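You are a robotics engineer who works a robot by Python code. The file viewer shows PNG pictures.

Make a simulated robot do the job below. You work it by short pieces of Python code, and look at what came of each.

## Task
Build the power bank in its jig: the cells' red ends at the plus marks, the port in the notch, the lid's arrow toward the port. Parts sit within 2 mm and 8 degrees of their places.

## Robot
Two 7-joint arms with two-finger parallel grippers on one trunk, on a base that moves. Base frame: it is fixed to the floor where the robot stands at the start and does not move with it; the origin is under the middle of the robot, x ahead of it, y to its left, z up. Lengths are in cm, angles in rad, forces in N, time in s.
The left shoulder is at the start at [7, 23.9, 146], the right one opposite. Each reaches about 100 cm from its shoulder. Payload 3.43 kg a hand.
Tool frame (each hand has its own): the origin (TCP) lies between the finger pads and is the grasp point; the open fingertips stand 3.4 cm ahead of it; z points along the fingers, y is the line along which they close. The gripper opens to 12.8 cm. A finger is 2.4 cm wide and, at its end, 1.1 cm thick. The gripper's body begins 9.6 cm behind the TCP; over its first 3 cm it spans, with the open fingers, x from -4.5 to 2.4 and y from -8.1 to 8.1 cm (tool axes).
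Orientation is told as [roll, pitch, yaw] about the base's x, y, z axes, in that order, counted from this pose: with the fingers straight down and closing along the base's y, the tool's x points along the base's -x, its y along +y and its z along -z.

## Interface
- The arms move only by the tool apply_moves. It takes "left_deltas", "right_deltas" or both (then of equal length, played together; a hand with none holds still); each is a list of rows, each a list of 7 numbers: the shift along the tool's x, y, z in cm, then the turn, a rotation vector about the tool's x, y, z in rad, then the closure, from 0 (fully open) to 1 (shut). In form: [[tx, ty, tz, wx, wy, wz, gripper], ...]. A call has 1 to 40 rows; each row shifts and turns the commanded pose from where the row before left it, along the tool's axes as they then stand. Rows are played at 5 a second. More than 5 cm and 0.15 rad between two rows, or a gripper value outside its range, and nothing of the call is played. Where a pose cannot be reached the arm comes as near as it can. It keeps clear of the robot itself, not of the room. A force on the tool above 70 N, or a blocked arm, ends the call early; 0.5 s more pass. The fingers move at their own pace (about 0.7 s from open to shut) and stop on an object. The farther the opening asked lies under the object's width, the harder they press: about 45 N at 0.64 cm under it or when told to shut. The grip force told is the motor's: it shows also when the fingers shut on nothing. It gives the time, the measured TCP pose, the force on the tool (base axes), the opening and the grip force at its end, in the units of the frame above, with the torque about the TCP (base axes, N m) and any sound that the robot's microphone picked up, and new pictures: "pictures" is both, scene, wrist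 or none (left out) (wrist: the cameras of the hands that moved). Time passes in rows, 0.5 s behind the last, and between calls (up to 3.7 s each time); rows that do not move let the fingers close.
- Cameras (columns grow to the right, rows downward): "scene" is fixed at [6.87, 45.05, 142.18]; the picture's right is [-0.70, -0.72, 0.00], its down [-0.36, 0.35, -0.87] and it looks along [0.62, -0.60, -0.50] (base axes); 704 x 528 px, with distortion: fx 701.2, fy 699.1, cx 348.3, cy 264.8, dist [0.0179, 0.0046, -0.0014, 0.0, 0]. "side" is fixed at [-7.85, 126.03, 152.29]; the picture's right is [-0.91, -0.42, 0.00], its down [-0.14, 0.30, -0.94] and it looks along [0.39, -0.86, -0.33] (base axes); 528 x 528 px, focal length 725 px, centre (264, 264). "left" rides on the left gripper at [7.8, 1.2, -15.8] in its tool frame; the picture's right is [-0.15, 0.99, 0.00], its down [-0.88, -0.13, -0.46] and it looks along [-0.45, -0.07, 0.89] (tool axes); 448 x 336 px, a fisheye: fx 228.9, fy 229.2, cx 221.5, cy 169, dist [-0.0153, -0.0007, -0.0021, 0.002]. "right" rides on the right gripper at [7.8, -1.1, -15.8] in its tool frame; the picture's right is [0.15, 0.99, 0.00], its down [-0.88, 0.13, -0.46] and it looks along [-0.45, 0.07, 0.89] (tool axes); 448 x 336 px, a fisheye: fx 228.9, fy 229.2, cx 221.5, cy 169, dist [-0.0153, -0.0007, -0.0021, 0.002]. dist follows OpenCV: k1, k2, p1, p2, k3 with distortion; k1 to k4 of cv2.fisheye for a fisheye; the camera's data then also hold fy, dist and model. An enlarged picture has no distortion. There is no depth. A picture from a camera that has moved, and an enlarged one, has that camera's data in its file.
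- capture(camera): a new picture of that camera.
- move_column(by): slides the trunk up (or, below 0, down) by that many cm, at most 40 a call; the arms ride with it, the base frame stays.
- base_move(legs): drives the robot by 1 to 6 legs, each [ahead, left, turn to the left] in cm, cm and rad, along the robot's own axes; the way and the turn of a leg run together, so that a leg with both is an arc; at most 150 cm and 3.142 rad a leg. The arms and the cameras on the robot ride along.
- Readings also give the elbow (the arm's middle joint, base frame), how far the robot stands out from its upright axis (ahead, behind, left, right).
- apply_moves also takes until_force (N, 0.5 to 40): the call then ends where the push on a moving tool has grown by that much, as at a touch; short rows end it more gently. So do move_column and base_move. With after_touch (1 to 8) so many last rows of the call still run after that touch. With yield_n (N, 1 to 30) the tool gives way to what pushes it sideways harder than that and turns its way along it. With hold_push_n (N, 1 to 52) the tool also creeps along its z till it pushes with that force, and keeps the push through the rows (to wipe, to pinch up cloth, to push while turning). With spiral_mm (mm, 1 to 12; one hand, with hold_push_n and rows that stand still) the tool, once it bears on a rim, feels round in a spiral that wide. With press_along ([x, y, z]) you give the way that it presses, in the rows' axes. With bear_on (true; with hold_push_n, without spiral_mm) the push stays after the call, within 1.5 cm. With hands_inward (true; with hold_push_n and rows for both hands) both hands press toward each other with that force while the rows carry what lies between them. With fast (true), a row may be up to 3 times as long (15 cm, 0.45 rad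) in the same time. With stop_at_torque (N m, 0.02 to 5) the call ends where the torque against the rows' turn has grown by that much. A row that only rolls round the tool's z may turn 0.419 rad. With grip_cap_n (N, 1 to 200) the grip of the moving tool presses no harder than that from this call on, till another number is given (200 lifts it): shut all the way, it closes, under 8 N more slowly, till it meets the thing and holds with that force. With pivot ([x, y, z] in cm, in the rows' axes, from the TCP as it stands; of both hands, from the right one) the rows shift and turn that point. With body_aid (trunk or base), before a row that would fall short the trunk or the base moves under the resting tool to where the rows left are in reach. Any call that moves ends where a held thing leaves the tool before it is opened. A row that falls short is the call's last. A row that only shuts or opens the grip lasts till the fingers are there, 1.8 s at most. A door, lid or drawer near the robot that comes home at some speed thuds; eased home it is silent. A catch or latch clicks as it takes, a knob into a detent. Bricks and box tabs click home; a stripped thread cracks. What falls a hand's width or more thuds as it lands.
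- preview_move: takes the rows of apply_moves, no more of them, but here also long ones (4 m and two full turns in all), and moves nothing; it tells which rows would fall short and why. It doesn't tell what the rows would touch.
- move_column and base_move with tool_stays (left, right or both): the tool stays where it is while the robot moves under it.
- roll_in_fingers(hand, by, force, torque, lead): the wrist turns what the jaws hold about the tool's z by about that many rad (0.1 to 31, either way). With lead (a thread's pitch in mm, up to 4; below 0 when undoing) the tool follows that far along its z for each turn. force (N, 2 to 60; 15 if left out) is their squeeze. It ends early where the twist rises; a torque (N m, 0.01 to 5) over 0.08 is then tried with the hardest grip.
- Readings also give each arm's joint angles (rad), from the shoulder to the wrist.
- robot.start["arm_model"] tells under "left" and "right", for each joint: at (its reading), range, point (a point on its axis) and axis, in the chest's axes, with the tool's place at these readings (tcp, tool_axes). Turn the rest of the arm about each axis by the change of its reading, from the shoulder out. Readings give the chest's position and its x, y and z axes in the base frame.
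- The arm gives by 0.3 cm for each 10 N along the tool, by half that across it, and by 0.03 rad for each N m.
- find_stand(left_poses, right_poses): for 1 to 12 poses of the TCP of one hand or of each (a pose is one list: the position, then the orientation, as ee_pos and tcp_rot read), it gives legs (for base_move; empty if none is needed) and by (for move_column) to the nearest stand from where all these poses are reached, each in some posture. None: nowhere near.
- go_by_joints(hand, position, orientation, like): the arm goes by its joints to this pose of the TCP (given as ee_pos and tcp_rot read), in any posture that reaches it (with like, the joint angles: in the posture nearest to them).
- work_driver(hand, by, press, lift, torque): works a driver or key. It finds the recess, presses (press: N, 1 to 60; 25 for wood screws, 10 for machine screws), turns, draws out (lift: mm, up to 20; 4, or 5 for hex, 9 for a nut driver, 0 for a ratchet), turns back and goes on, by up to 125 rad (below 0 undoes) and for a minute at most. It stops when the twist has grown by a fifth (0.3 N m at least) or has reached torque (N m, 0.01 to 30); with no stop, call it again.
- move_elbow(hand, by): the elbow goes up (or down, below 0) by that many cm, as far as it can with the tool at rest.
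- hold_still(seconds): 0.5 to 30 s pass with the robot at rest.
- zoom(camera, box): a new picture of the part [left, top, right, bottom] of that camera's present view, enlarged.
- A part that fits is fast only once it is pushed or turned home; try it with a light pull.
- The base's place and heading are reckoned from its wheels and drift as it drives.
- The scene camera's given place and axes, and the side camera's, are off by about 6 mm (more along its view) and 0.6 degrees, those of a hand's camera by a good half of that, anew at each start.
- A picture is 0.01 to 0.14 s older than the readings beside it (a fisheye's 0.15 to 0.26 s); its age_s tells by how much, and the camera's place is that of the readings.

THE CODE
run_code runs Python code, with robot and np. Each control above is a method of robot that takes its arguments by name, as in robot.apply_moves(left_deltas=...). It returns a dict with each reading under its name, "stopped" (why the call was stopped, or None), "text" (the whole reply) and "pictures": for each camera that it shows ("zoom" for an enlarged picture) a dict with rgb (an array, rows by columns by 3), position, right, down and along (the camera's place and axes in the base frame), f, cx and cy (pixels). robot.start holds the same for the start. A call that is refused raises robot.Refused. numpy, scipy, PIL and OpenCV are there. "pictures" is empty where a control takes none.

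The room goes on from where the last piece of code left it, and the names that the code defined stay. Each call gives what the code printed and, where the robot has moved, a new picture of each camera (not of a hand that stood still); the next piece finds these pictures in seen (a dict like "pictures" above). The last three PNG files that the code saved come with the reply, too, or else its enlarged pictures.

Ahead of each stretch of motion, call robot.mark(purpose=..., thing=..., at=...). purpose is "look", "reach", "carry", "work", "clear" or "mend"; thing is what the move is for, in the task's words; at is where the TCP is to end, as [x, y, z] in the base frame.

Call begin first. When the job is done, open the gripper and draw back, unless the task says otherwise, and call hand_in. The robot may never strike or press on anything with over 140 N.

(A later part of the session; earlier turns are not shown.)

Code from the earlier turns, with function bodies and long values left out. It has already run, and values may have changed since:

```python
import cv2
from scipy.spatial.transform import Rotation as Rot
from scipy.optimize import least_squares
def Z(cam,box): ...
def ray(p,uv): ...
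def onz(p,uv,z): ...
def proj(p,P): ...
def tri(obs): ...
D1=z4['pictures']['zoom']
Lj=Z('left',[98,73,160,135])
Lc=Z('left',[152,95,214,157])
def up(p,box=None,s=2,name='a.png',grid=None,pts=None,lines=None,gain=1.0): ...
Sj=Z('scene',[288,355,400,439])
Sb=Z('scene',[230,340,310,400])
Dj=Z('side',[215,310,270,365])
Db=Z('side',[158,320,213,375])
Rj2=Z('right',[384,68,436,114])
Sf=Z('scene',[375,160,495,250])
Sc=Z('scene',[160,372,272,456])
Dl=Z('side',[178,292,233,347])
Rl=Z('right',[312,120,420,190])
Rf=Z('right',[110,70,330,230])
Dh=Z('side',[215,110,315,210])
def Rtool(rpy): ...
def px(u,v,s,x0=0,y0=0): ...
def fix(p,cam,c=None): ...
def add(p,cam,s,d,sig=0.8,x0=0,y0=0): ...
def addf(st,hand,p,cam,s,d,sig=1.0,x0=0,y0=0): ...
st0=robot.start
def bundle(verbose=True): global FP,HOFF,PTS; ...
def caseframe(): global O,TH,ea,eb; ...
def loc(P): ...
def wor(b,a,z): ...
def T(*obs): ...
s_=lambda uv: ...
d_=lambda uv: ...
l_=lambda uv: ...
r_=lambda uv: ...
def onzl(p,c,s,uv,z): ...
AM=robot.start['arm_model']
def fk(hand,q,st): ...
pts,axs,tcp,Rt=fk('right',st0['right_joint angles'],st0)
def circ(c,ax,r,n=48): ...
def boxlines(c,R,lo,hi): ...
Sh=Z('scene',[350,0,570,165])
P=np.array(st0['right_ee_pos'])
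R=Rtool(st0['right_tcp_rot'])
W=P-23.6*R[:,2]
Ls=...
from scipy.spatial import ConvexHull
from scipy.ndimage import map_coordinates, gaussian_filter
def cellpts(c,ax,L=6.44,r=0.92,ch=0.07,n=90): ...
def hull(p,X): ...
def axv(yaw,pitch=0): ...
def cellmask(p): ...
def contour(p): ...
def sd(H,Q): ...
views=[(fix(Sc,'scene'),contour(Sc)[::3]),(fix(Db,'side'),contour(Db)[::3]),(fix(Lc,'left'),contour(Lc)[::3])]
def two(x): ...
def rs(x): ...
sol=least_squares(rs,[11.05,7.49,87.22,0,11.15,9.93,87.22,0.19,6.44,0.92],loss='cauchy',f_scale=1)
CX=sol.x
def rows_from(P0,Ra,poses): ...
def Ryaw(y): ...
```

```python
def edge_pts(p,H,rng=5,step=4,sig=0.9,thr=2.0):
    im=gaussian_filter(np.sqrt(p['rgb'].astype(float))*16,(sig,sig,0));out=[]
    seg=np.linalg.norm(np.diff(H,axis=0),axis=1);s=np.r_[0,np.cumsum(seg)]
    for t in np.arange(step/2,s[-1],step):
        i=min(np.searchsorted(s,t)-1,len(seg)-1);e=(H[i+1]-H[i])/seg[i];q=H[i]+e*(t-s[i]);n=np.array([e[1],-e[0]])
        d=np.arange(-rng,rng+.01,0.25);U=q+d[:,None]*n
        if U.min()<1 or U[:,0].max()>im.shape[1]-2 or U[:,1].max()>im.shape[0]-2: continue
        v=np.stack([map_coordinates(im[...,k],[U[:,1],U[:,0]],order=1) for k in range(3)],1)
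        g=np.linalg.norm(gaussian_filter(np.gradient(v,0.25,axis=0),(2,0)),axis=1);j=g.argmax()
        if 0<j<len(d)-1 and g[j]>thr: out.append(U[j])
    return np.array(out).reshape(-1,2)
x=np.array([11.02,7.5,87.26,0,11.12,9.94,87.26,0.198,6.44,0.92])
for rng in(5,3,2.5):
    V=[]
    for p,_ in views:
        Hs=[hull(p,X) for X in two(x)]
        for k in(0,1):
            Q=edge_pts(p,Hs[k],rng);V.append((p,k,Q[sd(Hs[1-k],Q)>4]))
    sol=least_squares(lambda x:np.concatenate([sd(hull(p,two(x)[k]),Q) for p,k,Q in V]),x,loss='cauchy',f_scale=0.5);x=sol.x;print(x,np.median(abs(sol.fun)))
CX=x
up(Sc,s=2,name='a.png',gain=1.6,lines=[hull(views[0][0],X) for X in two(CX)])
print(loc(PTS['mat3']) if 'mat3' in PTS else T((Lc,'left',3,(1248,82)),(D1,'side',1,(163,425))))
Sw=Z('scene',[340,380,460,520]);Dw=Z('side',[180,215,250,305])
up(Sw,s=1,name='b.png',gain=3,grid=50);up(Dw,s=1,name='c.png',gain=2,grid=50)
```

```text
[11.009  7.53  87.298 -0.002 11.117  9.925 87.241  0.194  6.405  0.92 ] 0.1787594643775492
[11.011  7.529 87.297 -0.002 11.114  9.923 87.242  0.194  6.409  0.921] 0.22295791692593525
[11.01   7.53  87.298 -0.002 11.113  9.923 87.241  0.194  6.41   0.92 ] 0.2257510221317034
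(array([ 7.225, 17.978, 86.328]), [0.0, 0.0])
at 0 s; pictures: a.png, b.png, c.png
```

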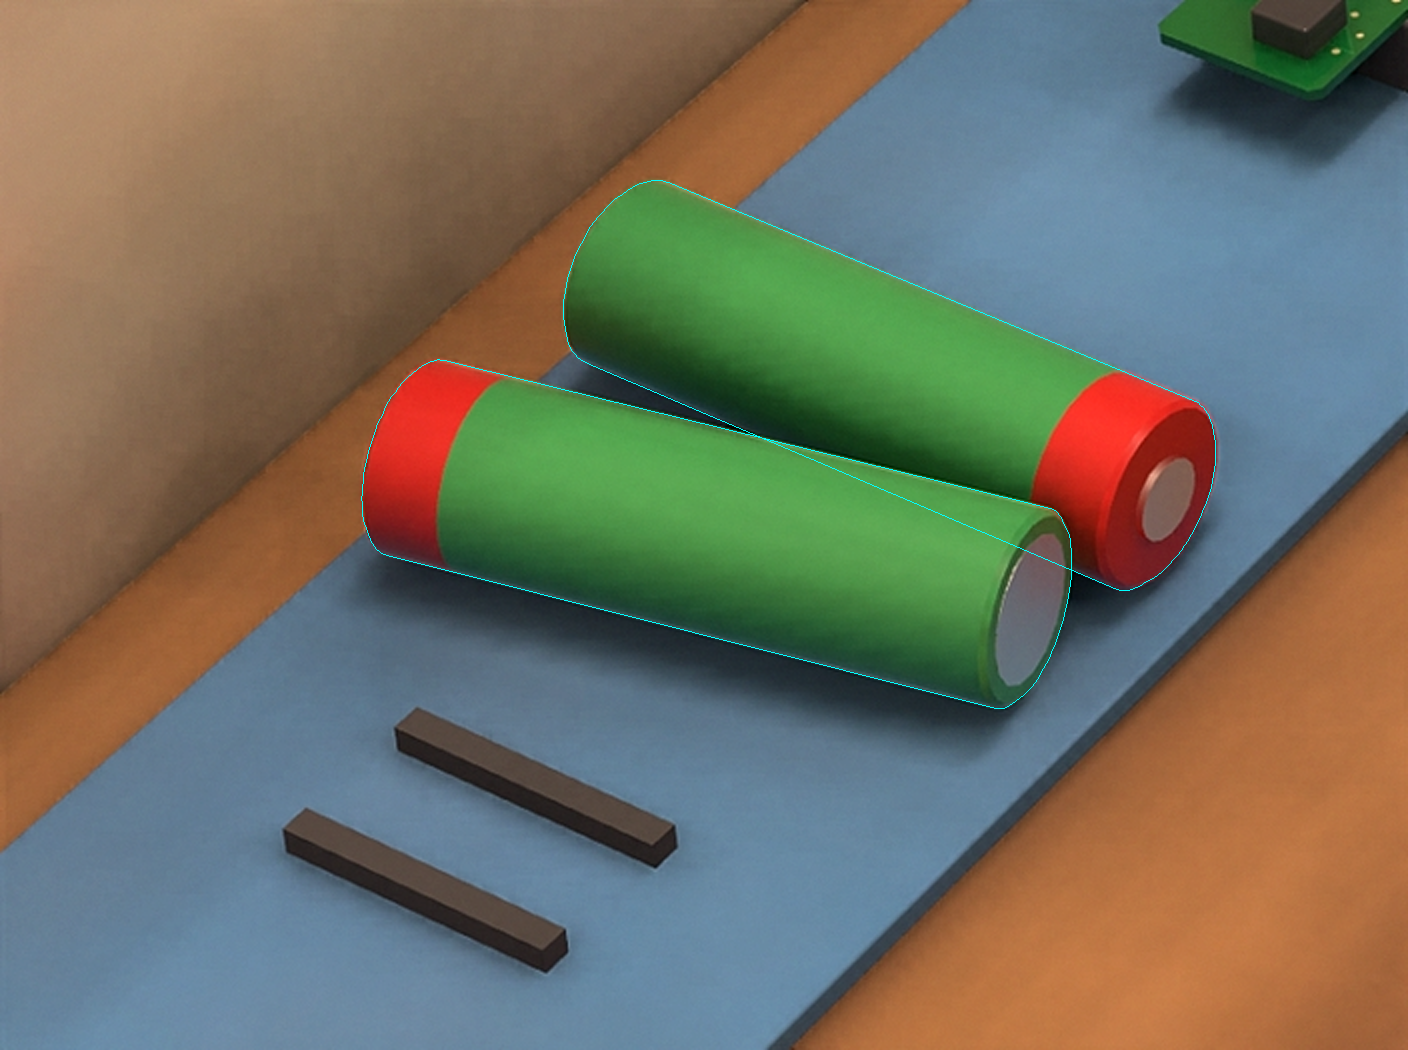

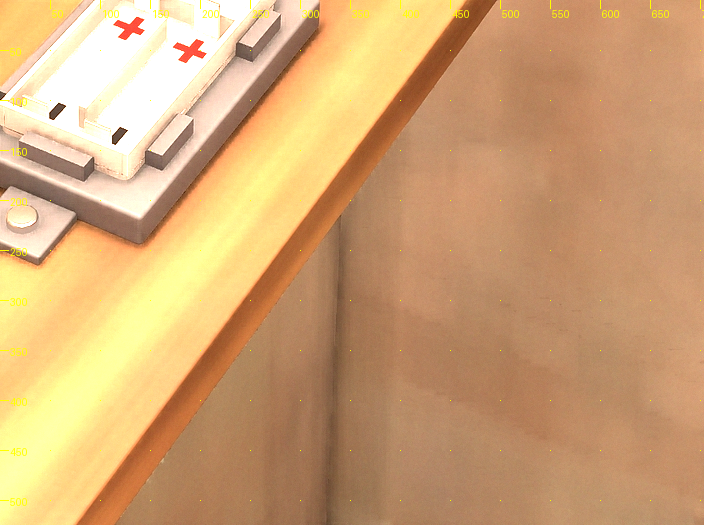

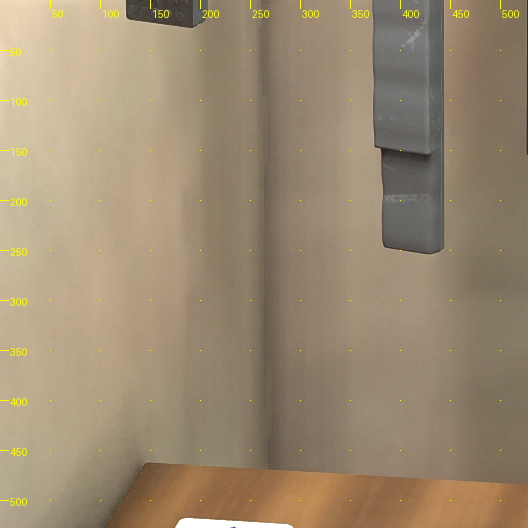

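```python
def at_a(p,c,uv,a):
    o,d=ray(fix(p,c),uv);t=(a-loc(o)[1])/(d@ea);return loc(o+t*d)
for a in(-51.5,-51.8,-52.1): print(at_a(Sw,'scene',(339,260),a),at_a(Dw,'side',(268,400),a),at_a(Dl,'side',px(722,30,2),a))
from scipy.spatial.transform import Slerp
from scipy.interpolate import CubicSpline, PchipInterpolator
WMAX=12.79
def clo(w): return float(np.clip(1-w/WMAX,0,1))
def lean(axis,ang): return Rot.from_rotvec(np.array(axis)*ang).as_matrix()
def tcp_of(tip,R): return np.array(tip)-3.4*R[:,2]
def tip_of(P,R): return np.array(P)+3.4*R[:,2]
CMD={h:(np.array(st0[h+'_ee_pos']),Rtool(st0[h+'_tcp_rot']),0.0) for h in('left','right')}
def path(hand,keys):
    # keys: (row index, tip position, R, closure); smooth through them
    P0,Ra,g0=CMD[hand];ks=[0]+[k[0] for k in keys]
    Q=[np.r_[loc(tip_of(P0,Ra)),0,g0]]+[np.r_[loc(k[1]),i+1,k[3]] for i,k in enumerate(keys)]
    Rs=Rot.from_matrix([Ra]+[k[2] for k in keys])
    ang=np.r_[0,np.cumsum((Rs[:-1].inv()*Rs[1:]).magnitude()+1e-6)]
    Q=np.array(Q);Q[:,3]=ang
    f=PchipInterpolator(ks,Q);sl=Slerp(ang,Rs);out=[]
    for i in range(1,ks[-1]+1):
        q=f(i);R=sl(np.clip(q[3],0,ang[-1])).as_matrix();out.append((tcp_of(wor(*q[:3]),R),R,float(np.clip(q[4],0,1))))
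    return out
def wallmax(P,R,g):
    w=(1-g)*WMAX/2;V=[]
    for lo,hi in(([-2.4,-6.6,-14.5],[2.4,6.6,-9.6]),([-4.5,-3.5,-16],[0,3.5,-9.6]),([-1.4,-w-1.75,-11],[1.4,w+1.75,-0.6]),([-1.2,-w-1.1,-1],[1.2,w+1.1,3.4]),([5,-3.6,-19],[10.5,1.4,-14])):
        V+=[v for L in boxlines(P,R,lo,hi) for v in L]
    return max(max(loc(v)[0] for v in V),loc(P-23.6*R[:,2])[0]+4.7)
def check(hand,ps):
    rows=rows_from(*CMD[hand][:2],ps);A=np.array(rows)
    print('rows',len(rows),'max step',np.linalg.norm(A[:,:3],axis=1).max().round(2),np.linalg.norm(A[:,3:6],axis=1).max().round(3),'wall',round(max(wallmax(*p) for p in ps),2))
    return rows
def rep(r,h='right'):
    R=Rtool(r[h+'_tcp_rot']);t=tip_of(r[h+'_ee_pos'],R)
    print('t',r['time'],'stopped',r['stopped'],'tip',loc(t),'cmd',loc(tip_of(*CMD[h][:2])),'rot err',Rot.from_matrix(R@CMD[h][1].T).as_rotvec(),'w',r[h+'_gripper_width'],'grip',r[h+'_grip_force'],'F',r[h+'_force'],'T',r[h+'_ft_torque'])
    print({k:v for k,v in r.items() if k not in st0 and k!='text'},r.get('chest position'),r.get('robot x, y, heading'),r.get(h+'_elbow'))
yL=CX[7];uL=axv(yL);nL=axv(yL+np.pi/2);cL=wor(*CX[4:7])
RL=Ryaw(np.pi/2+yL);RLt=lean(nL,-0.06)@RL
wL=10.2
tipL=cL+uL*(3.3+0.3-wL/2)+nL*0.3;tipL[2]=87.6
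print(loc(tipL),RLt[:,2]@eb,wallmax(tcp_of(tipL,RLt),RLt,clo(wL)),wallmax(tcp_of(tipL,RL),RL,clo(6.5)))
hov=tipL.copy();hov[2]=90.0
ps=path('right',[(13,wor(8.2,6.5,94.3),lean(nL,-0.06)@Ryaw(np.pi/2-0.2),clo(10.4)),(18,hov,RLt,clo(wL))])
rr=check('right',ps)
pl=path('left',[(9,np.array([45,37,117.0]),CMD['left'][1],0),(18,np.array([45,37,117.0]),CMD['left'][1],0)])
rl=check('left',pl)
print([round(wallmax(*p),1) for p in ps],wallmax(*CMD['left']),wallmax(*CMD['right']))
print(robot.preview_move(right_deltas=rr,left_deltas=rl)['text'])
```

```text
[ 16.376 -51.5    27.198] [ 16.434 -51.5    79.161] [ 16.507 -51.5    76.004]
[ 16.513 -51.8    26.877] [ 16.496 -51.8    79.045] [ 16.57  -51.8    75.883]
[ 16.65  -52.1    26.556] [ 16.558 -52.1    78.929] [ 16.632 -52.1    75.762]
[ 9.584  9.928 87.6  ] 0.05884019396485006 16.327494130740853 16.52233133089586
rows 18 max step 4.47 0.161 wall 16.33
rows 18 max step 3.0 0.0 wall 12.28
[np.float64(8.2), np.float64(8.2), np.float64(9.1), np.float64(9.8), np.float64(10.4), np.float64(10.8), np.float64(11.7), np.float64(12.5), np.float64(13.2), np.float64(13.8), np.float64(14.3), np.float64(14.7), np.float64(15.0), np.float64(15.3), np.float64(15.5), np.float64(15.8), np.float64(16.1), np.float64(16.3)] 13.30367398887504 8.115359711775879
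every row is in reach
at 0 s; pictures: scene, side
```

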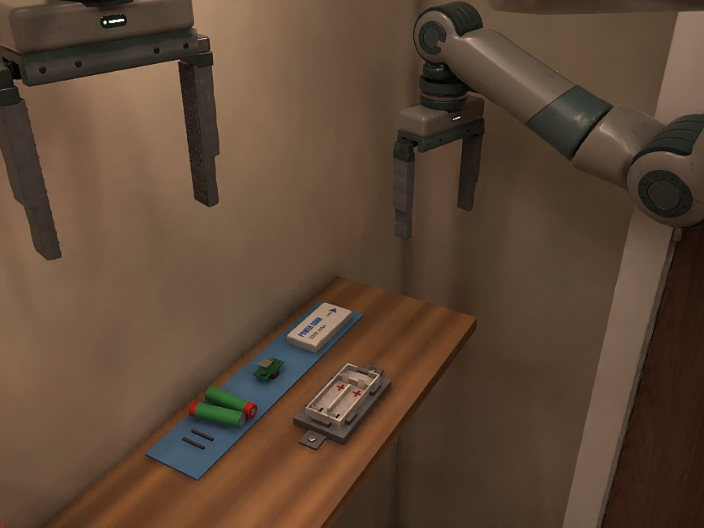

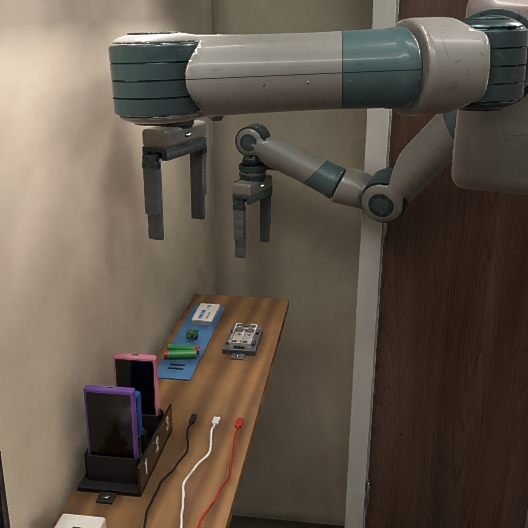

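```python
def go(ps,pl=None,**kw):
    global last
    rr=check('right',ps);a=dict(right_deltas=rr)
    if pl is not None: a['left_deltas']=rows_from(*CMD['left'][:2],pl)
    r=robot.apply_moves(**a,**kw)
    CMD['right']=ps[-1]
    if pl is not None: CMD['left']=pl[-1]
    rep(r);last=r
    if r['stopped']: print(r['text'])
    return r
def mark(purpose,thing,ps): robot.mark(purpose=purpose,thing=thing,at=[round(float(v),2) for v in ps[-1][0]])
RLt=lean(nL,-0.14)@RL; wL=8.2
padL=cL+uL*(3.3+0.22);padL[2]=87.70          # wall-side pad's lower edge
tipL=padL+RLt[:,1]*wL/2
print(loc(padL),loc(tipL),loc(padL+RLt[:,1]*(wL+1.1)),wallmax(tcp_of(tipL,RLt),RLt,clo(wL)))
hov=tipL-2.6*RLt[:,2]
ps=path('right',[(14,wor(7.8,6.8,94.0),lean(nL,-0.13)@Ryaw(np.pi/2-0.1),clo(8.6)),(20,hov,RLt,clo(wL))])
Lt=np.array([50,33,116.7])
pl=path('left',[(9,Lt,CMD['left'][1],0),(20,Lt,CMD['left'][1],0)])
rr=check('right',ps);rl=check('left',pl)
t=robot.preview_move(right_deltas=rr,left_deltas=rl)['text'];print(t)
A=np.array(rr)
if t.startswith('every') and np.linalg.norm(A[:,3:6],axis=1).max()<0.15:
    mark('reach','first cell',ps);r=go(ps,pl)
```

```text
[14.567 10.601 87.7  ] [10.583  9.819 87.128] [ 5.531  8.826 86.402] 15.989745631279966
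rows 20 max step 4.25 0.177 wall 15.63
rows 20 max step 1.94 0.0 wall 12.89
every row is in reach
at 0 s; pictures: scene, side
```

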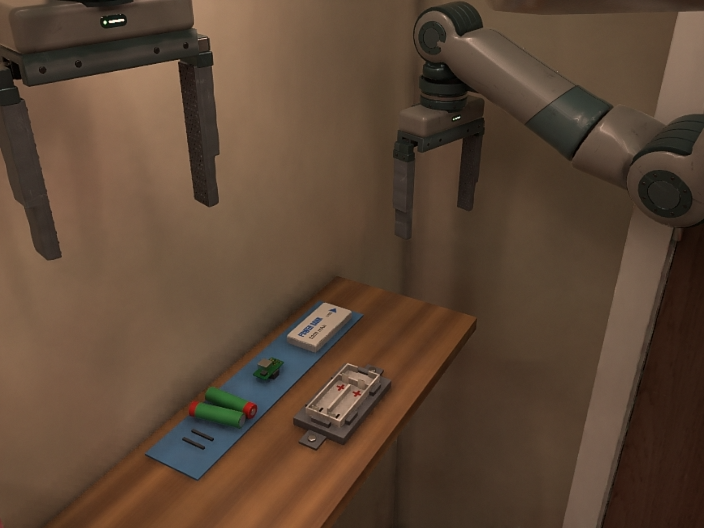

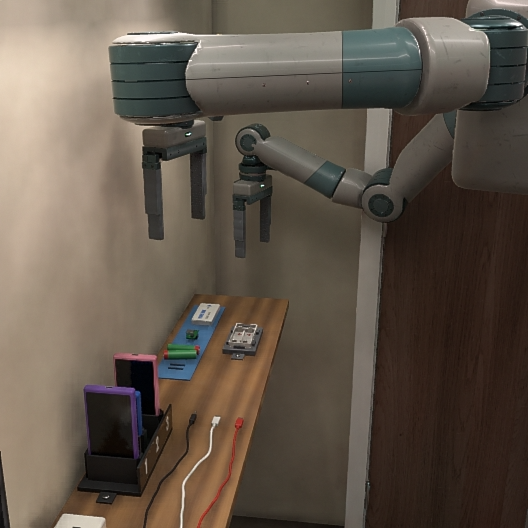

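```python
ps=path('right',[(17,wor(7.8,6.8,94.0),lean(nL,-0.13)@Ryaw(np.pi/2-0.1),clo(8.6)),(24,hov,RLt,clo(wL))])
pl=path('left',[(10,Lt,CMD['left'][1],0),(24,Lt,CMD['left'][1],0)])
mark('reach','first cell',ps);r=go(ps,pl)
print(r['text'])
def fingers(r,h='right',top=-0.6):
    P=np.array(r[h+'_ee_pos']);R=Rtool(r[h+'_tcp_rot']);w=r[h+'_gripper_width']/2
    return boxlines(P,R,[-FP[0],w+FP[1],top],[FP[0],w+1.1,3.4])+boxlines(P,R,[-FP[0],-w-1.1,top],[FP[0],-w-FP[1],3.4])
def Zat(cam,Pw,half):
    p=fix(robot.start['pictures'][cam] if cam in('scene','side') else robot.capture(camera=cam)['pictures'][cam],cam);u,v=proj(p,Pw)[0]
    hy=half*0.75 if cam=='scene' else half
    H,W=p['rgb'].shape[:2]
    return Z(cam,[max(0,u-half),max(0,v-hy),min(W,u+half),min(H,v+hy)])
def show(p,cam,Ls,name,s=2,gain=1.5,extra=[]): q=fix(p,cam);up(p,s=s,name=name,gain=gain,lines=[proj(q,L) for L in Ls]+extra)
a1=Zat('scene',wor(10,9.5,89),70);a2=Zat('side',wor(10,9.5,89),36);a3=Zat('right',wor(10,9.5,88),75)
show(a1,'scene',fingers(r),'a.png',extra=[hull(fix(a1,'scene'),X) for X in two(CX)]);show(a2,'side',fingers(r),'b.png',extra=[hull(fix(a2,'side'),X) for X in two(CX)]);show(a3,'right',fingers(r),'c.png',3,extra=[hull(fix(a3,'right'),X) for X in two(CX)])
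```

```text
rows 24 max step 3.52 0.146 wall 15.63
t 6.0 stopped None tip [10.116  9.94  89.774] cmd [10.227  9.749 89.702] rot err [-0.002 -0.002 -0.001] w 8.22 grip 0.1 F [0.9, 0.4, -0.2] T [0.0, 0.01, 0.01]
{"left joints allow a turn about the tool's z of": [0.873, -5.061], "right joints allow a turn about the tool's z of": [1.047, -2.269]} [0.51, 0.3, 145.89] [0.12, -0.09, -0.003] [36.58, -15.42, 116.01]
time: 6.0
left_ee_pos: [49.92, 32.9, 119.98]
left_tcp_rot: [-0.001, 0.001, 0.0]
left_force: [0.2, 1.2, -0.9]
left_ft_torque: [0.0, 0.0, -0.02]
left_gripper_width: 12.78
left_grip_force: 0.2
left_joint angles: [1.524, 1.084, -1.571, 2.135, -1.613, 1.546, -2.091]
left_elbow: [30.05, 60.63, 144.71]
right_ee_pos: [60.44, 13.15, 93.14]
right_tcp_rot: [-0.141, 0.003, 2.059]
right_force: [0.9, 0.4, -0.2]
right_ft_torque: [0.0, 0.01, 0.01]
right_gripper_width: 8.22
right_grip_force: 0.1
right_joint angles: [0.738, -0.131, -1.011, 1.154, 0.478, -1.548, -1.091]
right_elbow: [36.58, -15.42, 116.01]
left joints allow a turn about the tool's z of: [0.873, -5.061]
right joints allow a turn about the tool's z of: [1.047, -2.269]
trunk travel left (down, up): [-94.0, 0.0]
robot x, y, heading: [0.12, -0.09, -0.003]
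stands out: [66.1, 29.9, 67.7, 30.4]
chest position: [0.51, 0.3, 145.89]
chest axes: [[1.0, 0.0, -0.0038], [0.0, 1.0, -0.0021], [0.0038, 0.0021, 1.0]]
at 6 s; pictures: scene, right, left, side, a.png, b.png, c.png
```

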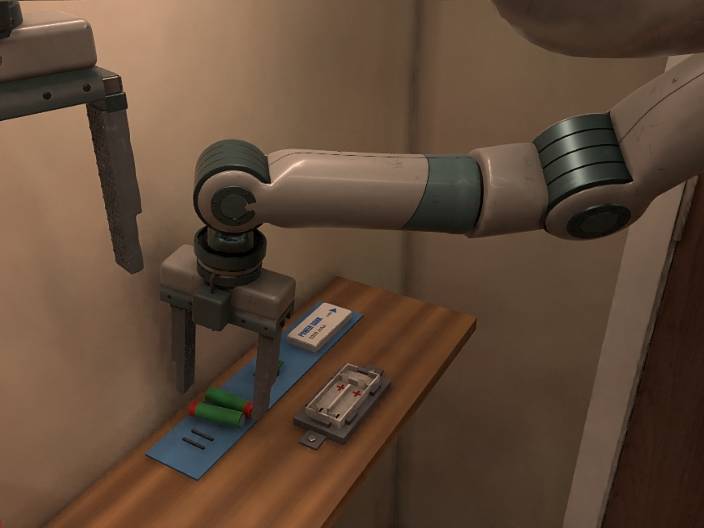

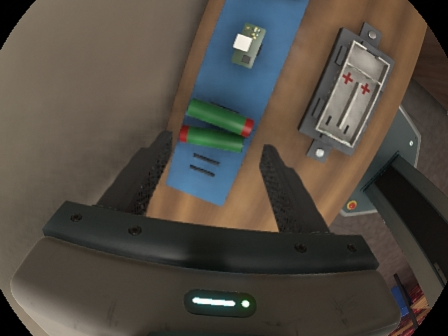

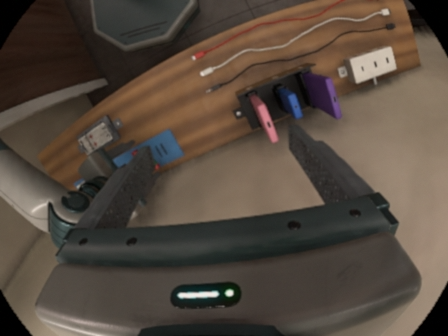

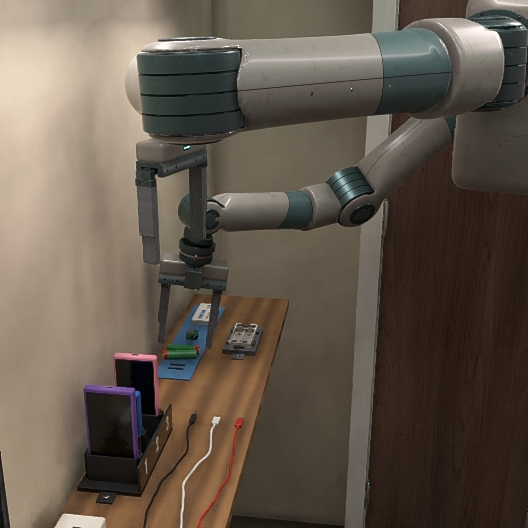

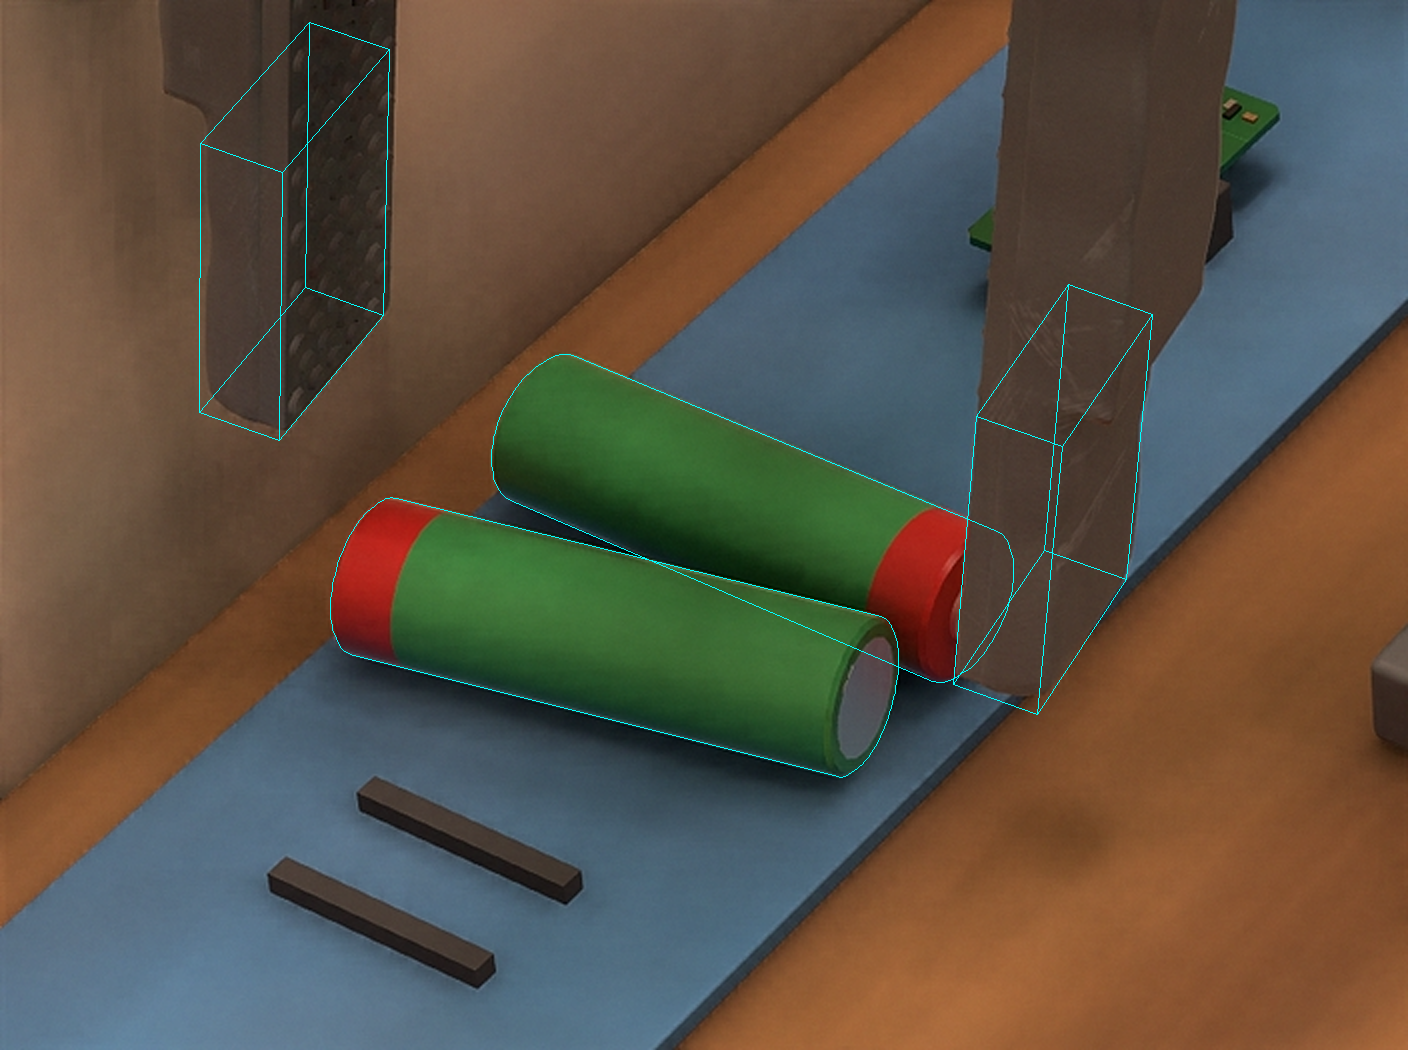

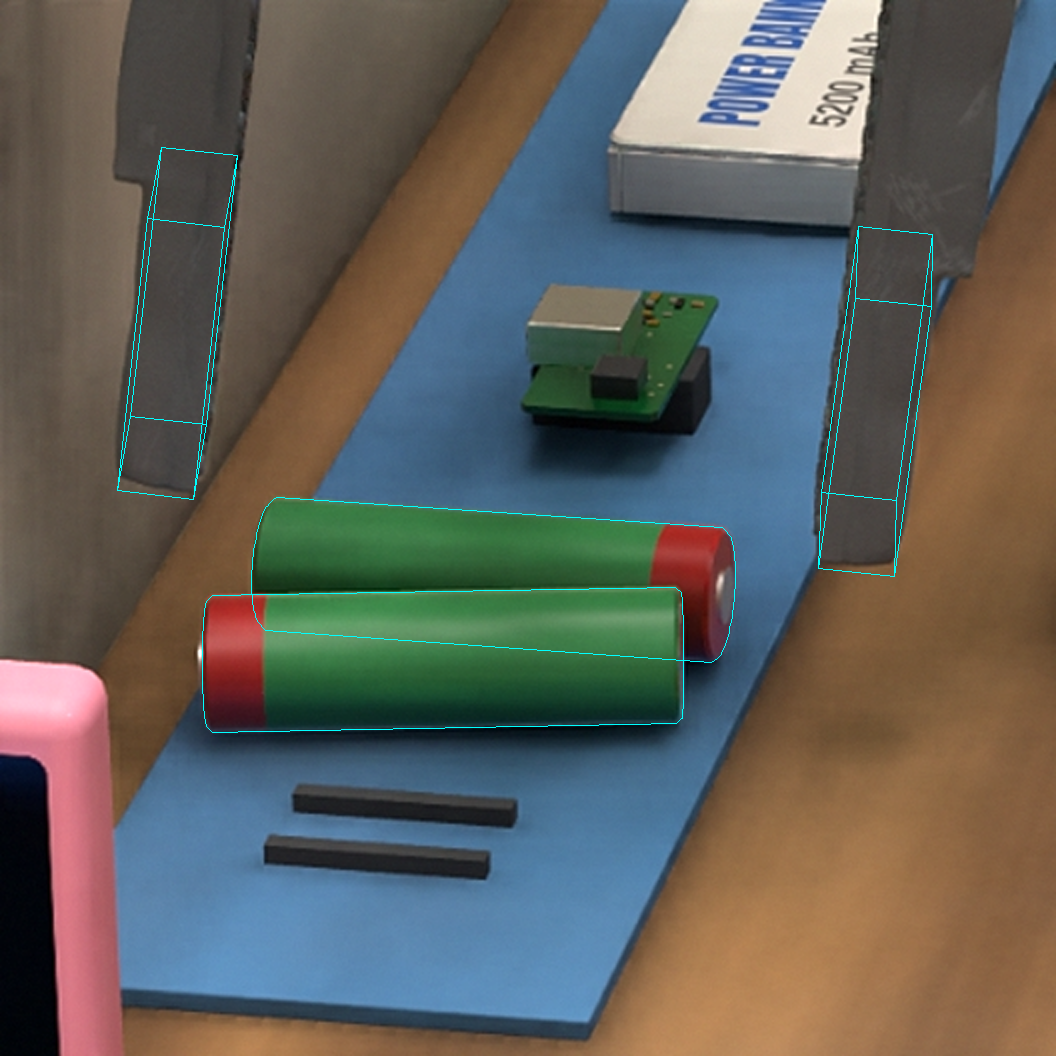

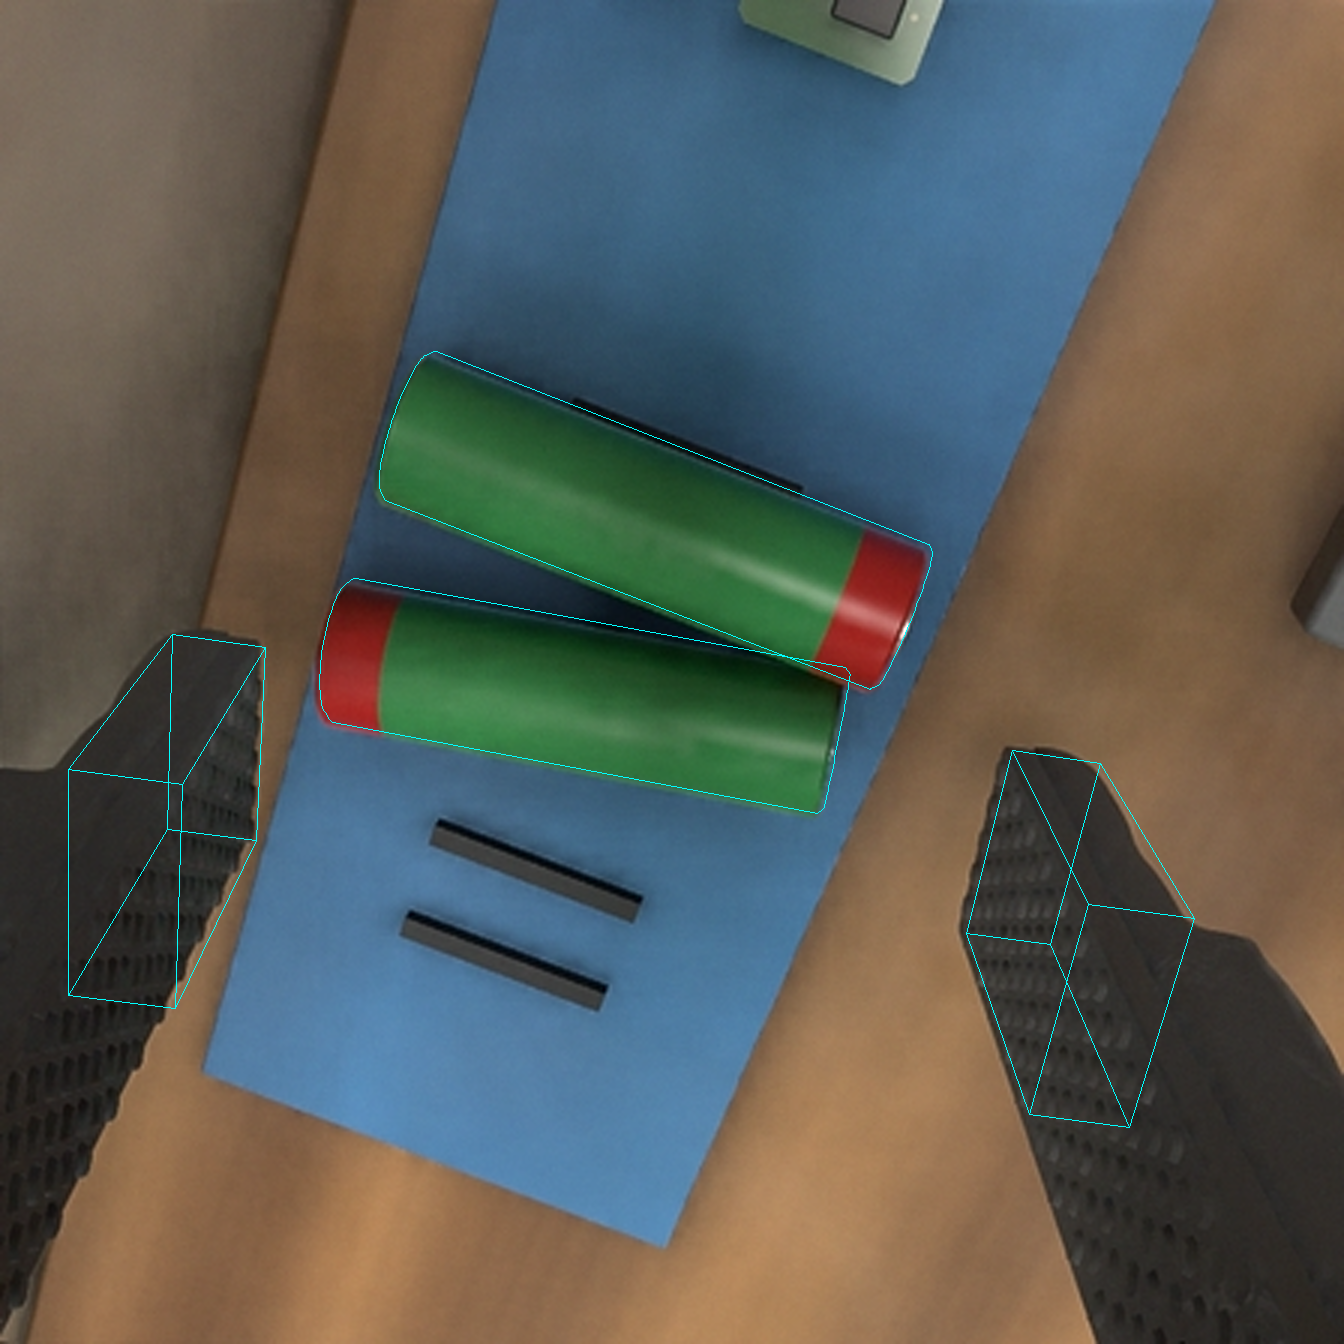

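```python
VOFF=np.array([-0.03,-0.08,0.03])     # seen minus read, in jig axes
def vec(d): return d[0]*eb+d[1]*ea+np.array([0,0,d[2]])
def sync(r,rot=False):
    g=CMD['right'][2];Rm=Rtool(r['right_tcp_rot'])
    R=Rm if rot else CMD['right'][1]
    CMD['right']=(tcp_of(tip_of(r['right_ee_pos'],Rm)+vec(VOFF),R),R,g)
sync(last)
ps=path('right',[(5,tipL,RLt,clo(wL))])
endc=cL-uL*2.2+nL*0.18;endc[2]=87.71
wE=6.92;padE=endc+uL*wE/2
N=8
for i in range(1,N+1):
    s=i/N;s=0.5*s+0.5*(3*s*s-2*s**3)
    R=lean(nL,-0.14*(1-s))@RL;w=wL+(wE-wL)*np.clip((i-3)/4,0,1)
    pad=padL+(padE-padL)*s
    ps.append((tcp_of(pad+R[:,1]*w/2,R),R,clo(w)))
print([round(float(wallmax(*p)),2) for p in ps])
mark('reach','first cell',ps);r=go(ps,grip_cap_n=22)
def fingers(r,h='right',top=-0.6):
    P=np.array(r[h+'_ee_pos'])+vec(VOFF);R=Rtool(r[h+'_tcp_rot']);w=r[h+'_gripper_width']/2
    return boxlines(P,R,[-FP[0],w+FP[1],top],[FP[0],w+1.1,3.4])+boxlines(P,R,[-FP[0],-w-1.1,top],[FP[0],-w-FP[1],3.4])
def three(c,hs=(60,30,65)):
    return Zat('scene',c,hs[0]),Zat('side',c,hs[1]),Zat('right',c,hs[2])
def show3(A,Ls,Xs=[]):
    for p,c,n,s in zip(A,('scene','side','right'),'abc',(2,2,2)):
        show(p,c,Ls,n+'.png',s,extra=[hull(fix(p,c),X) for X in Xs])
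A3=three(wor(9,9.5,88));cc=endc+uL*0.25;cc[2]=87.24
show3(A3,fingers(r),[cellpts(cc,uL,6.41),two(CX)[0]])
```

```text
[15.59, 15.69, 15.79, 15.89, 15.99, 15.85, 15.65, 15.53, 15.62, 15.7, 15.8, 15.9, 15.86]
rows 13 max step 0.54 0.022 wall 15.99
t 9.0 stopped None tip [ 8.956  9.677 87.79 ] cmd [ 8.92   9.675 87.71 ] rot err [-0.001  0.002  0.   ] w 6.97 grip 0.4 F [-0.2, 0.1, 0.2] T [-0.01, 0.0, -0.04]
{"right joints allow a turn about the tool's z of": [1.047, -2.094]} [0.52, 0.32, 145.89] [0.12, -0.09, -0.003] [37.36, -13.19, 117.55]
at 9 s; pictures: scene, right, side, a.png, b.png, c.png
```

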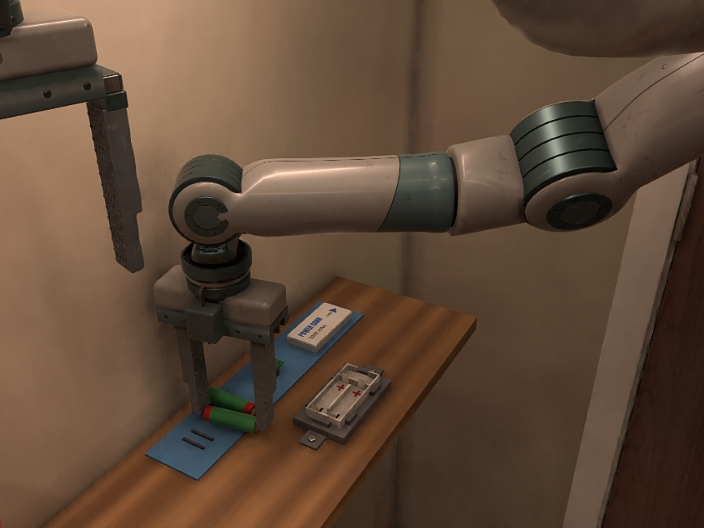

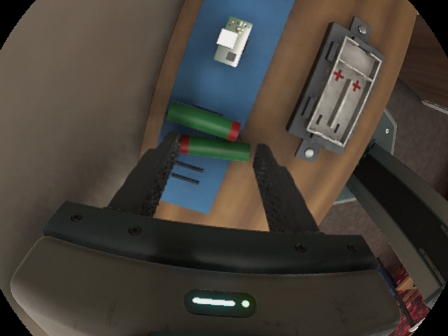

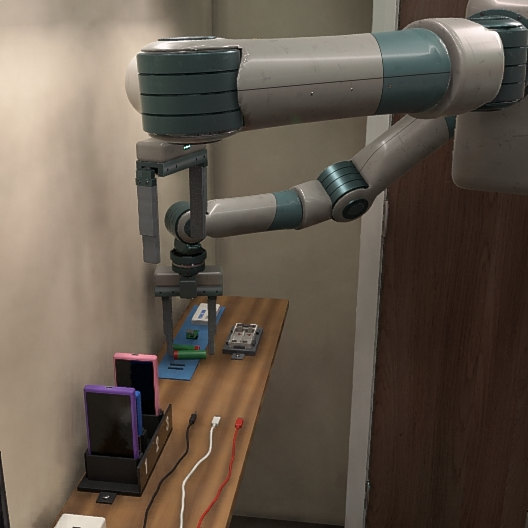

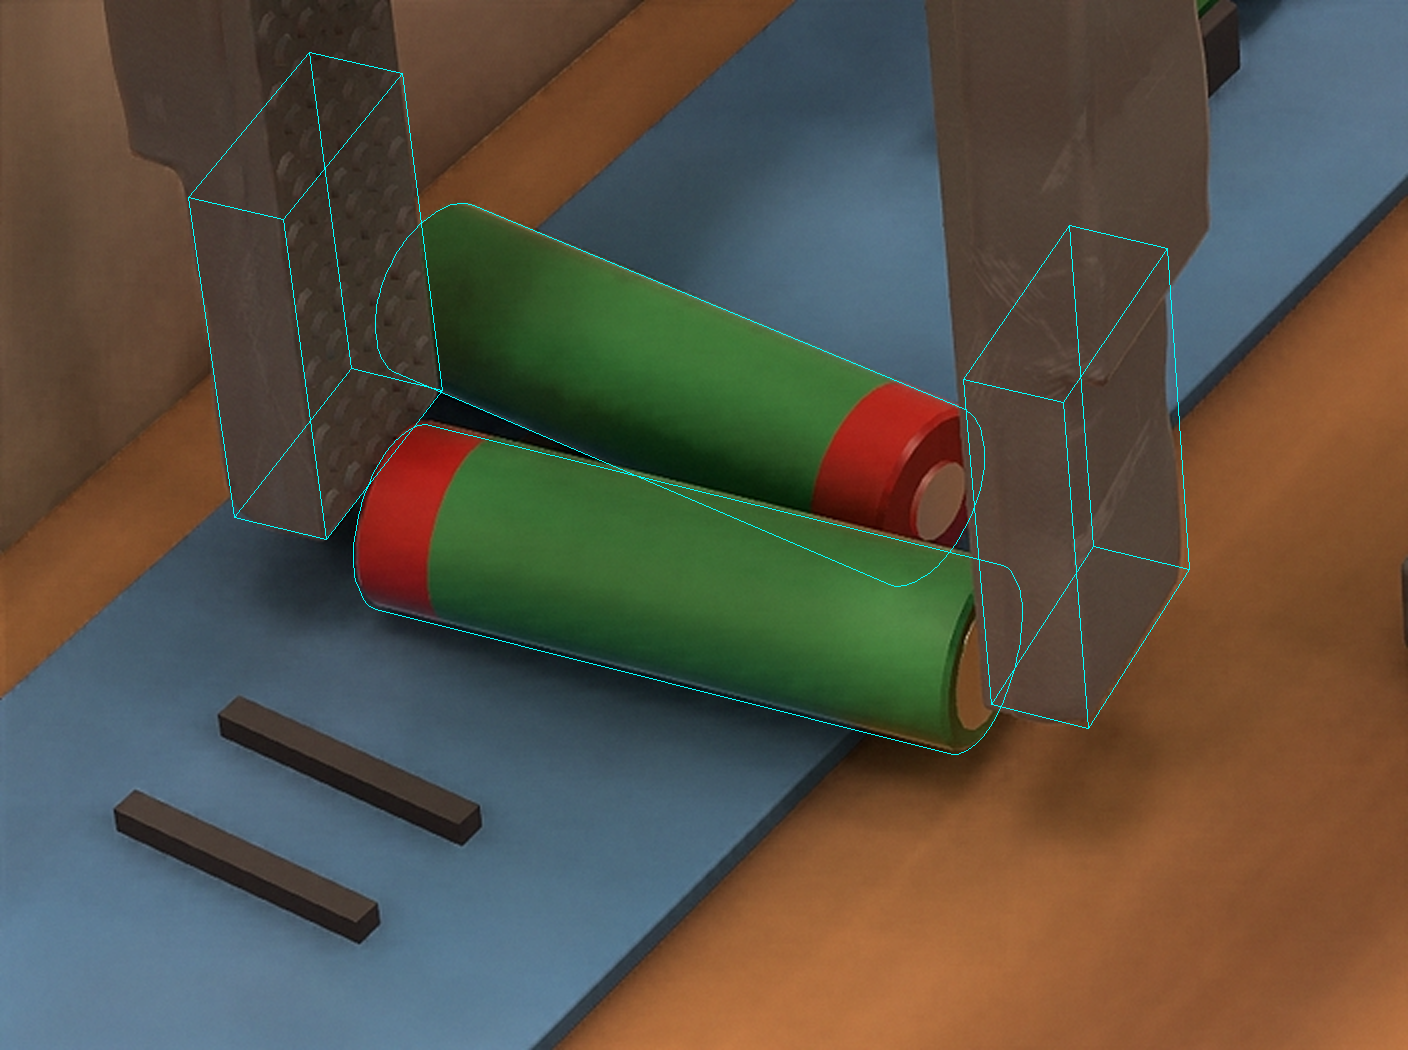

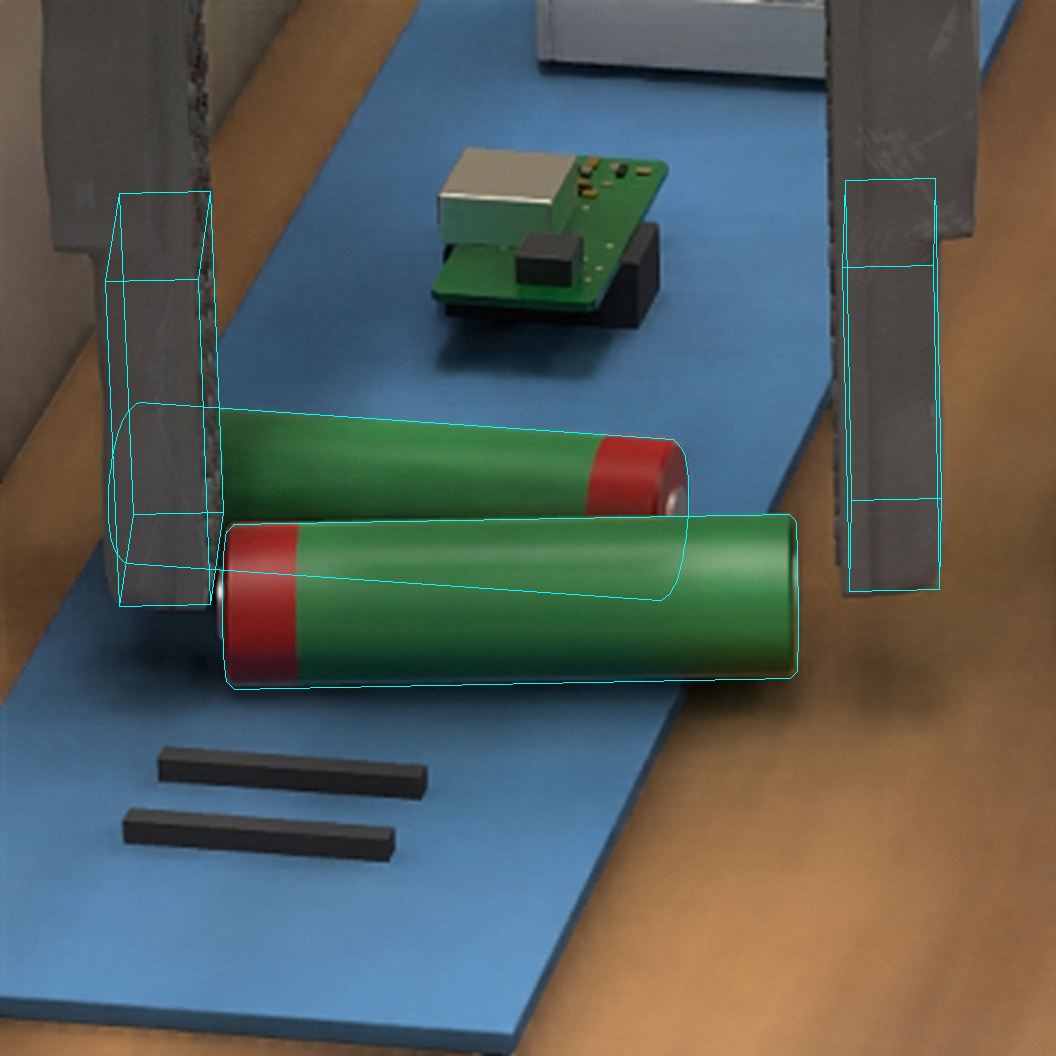

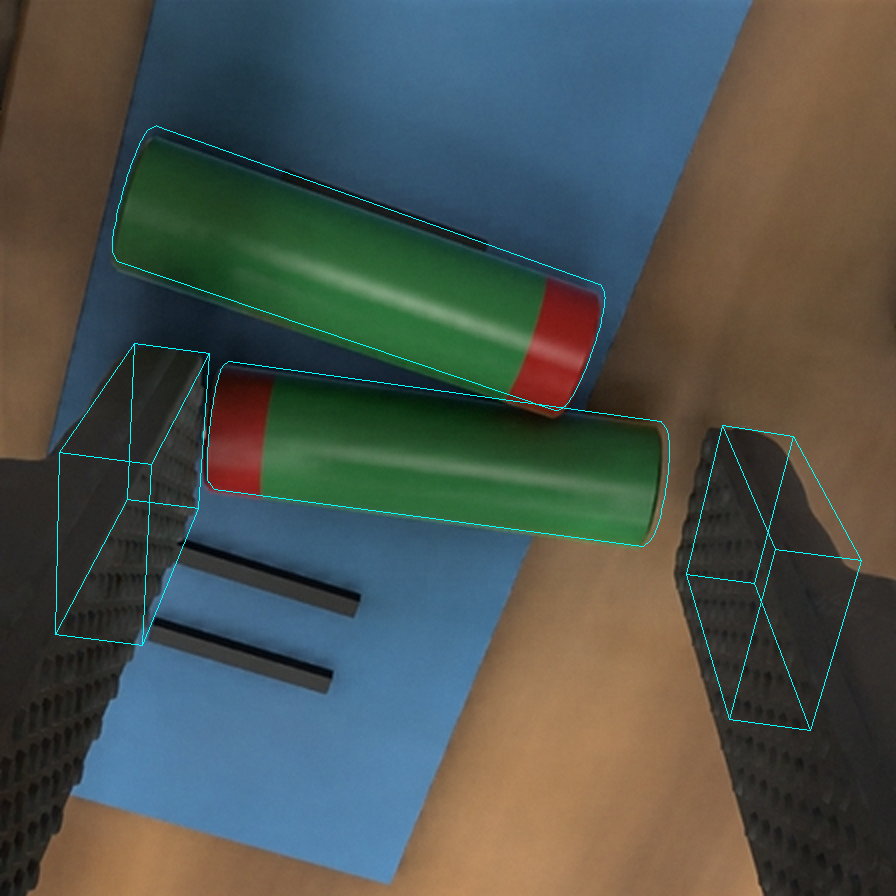

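```python
VOFF=np.array([0.0,-0.06,0.0])
sync(last)
P,R,g=CMD['right']
ps=[(P+[0,0,-0.07],R,g),(P+[0,0,-0.07],R,clo(5.5))]
r=go(ps,grip_cap_n=22)
if 6.0<r['right_gripper_width']<6.6 and r['right_grip_force']>10:
    t0=loc(tip_of(*CMD['right'][:2]));g=CMD['right'][2]
    ps=path('right',[(4,wor(t0[0]-0.35,t0[1],90.3),Ryaw(np.pi/2+yL-0.03),g),(14,wor(3.2,4.0,92.6),Ryaw(0.62),g),(22,wor(1.11,1.15,90.55),Ryaw(0),g)])
    mark('carry','first cell',ps);r=go(ps)
    A3=three(wor(1.11,1.0,89.0),(56,28,60))
    cc=tip_of(r['right_ee_pos'],Rtool(r['right_tcp_rot']))+vec(VOFF)+vec([0,0.045,-0.47])
    show3(A3,fingers(r),[cellpts(cc,ea,6.41)])
```

```text
rows 2 max step 0.07 0.0 wall 15.9
t 9.7 stopped None tip [ 8.956  9.616 87.74 ] cmd [ 8.956  9.617 87.72 ] rot err [-0.004  0.003  0.   ] w 6.4 grip 20.0 F [-0.6, 1.1, -0.1] T [0.01, -0.01, -0.01]
{"right joints allow a turn about the tool's z of": [1.047, -2.094]} [0.51, 0.32, 145.89] [0.12, -0.09, -0.003] [37.36, -13.19, 117.55]
rows 22 max step 1.05 0.145 wall 15.86
t 14.6 stopped None tip [ 0.968  1.157 90.51 ] cmd [ 1.11  1.15 90.55] rot err [-0.005  0.004  0.003] w 6.4 grip 19.0 F [0.4, 0.2, 0.0] T [0.02, 0.03, -0.02]
{"right joints allow a turn about the tool's z of": [0.0, -4.014]} [0.46, 0.26, 145.89] [0.12, -0.09, -0.003] [27.31, -16.35, 108.96]
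at 15 s; pictures: scene, right, side, a.png, b.png, c.png
```

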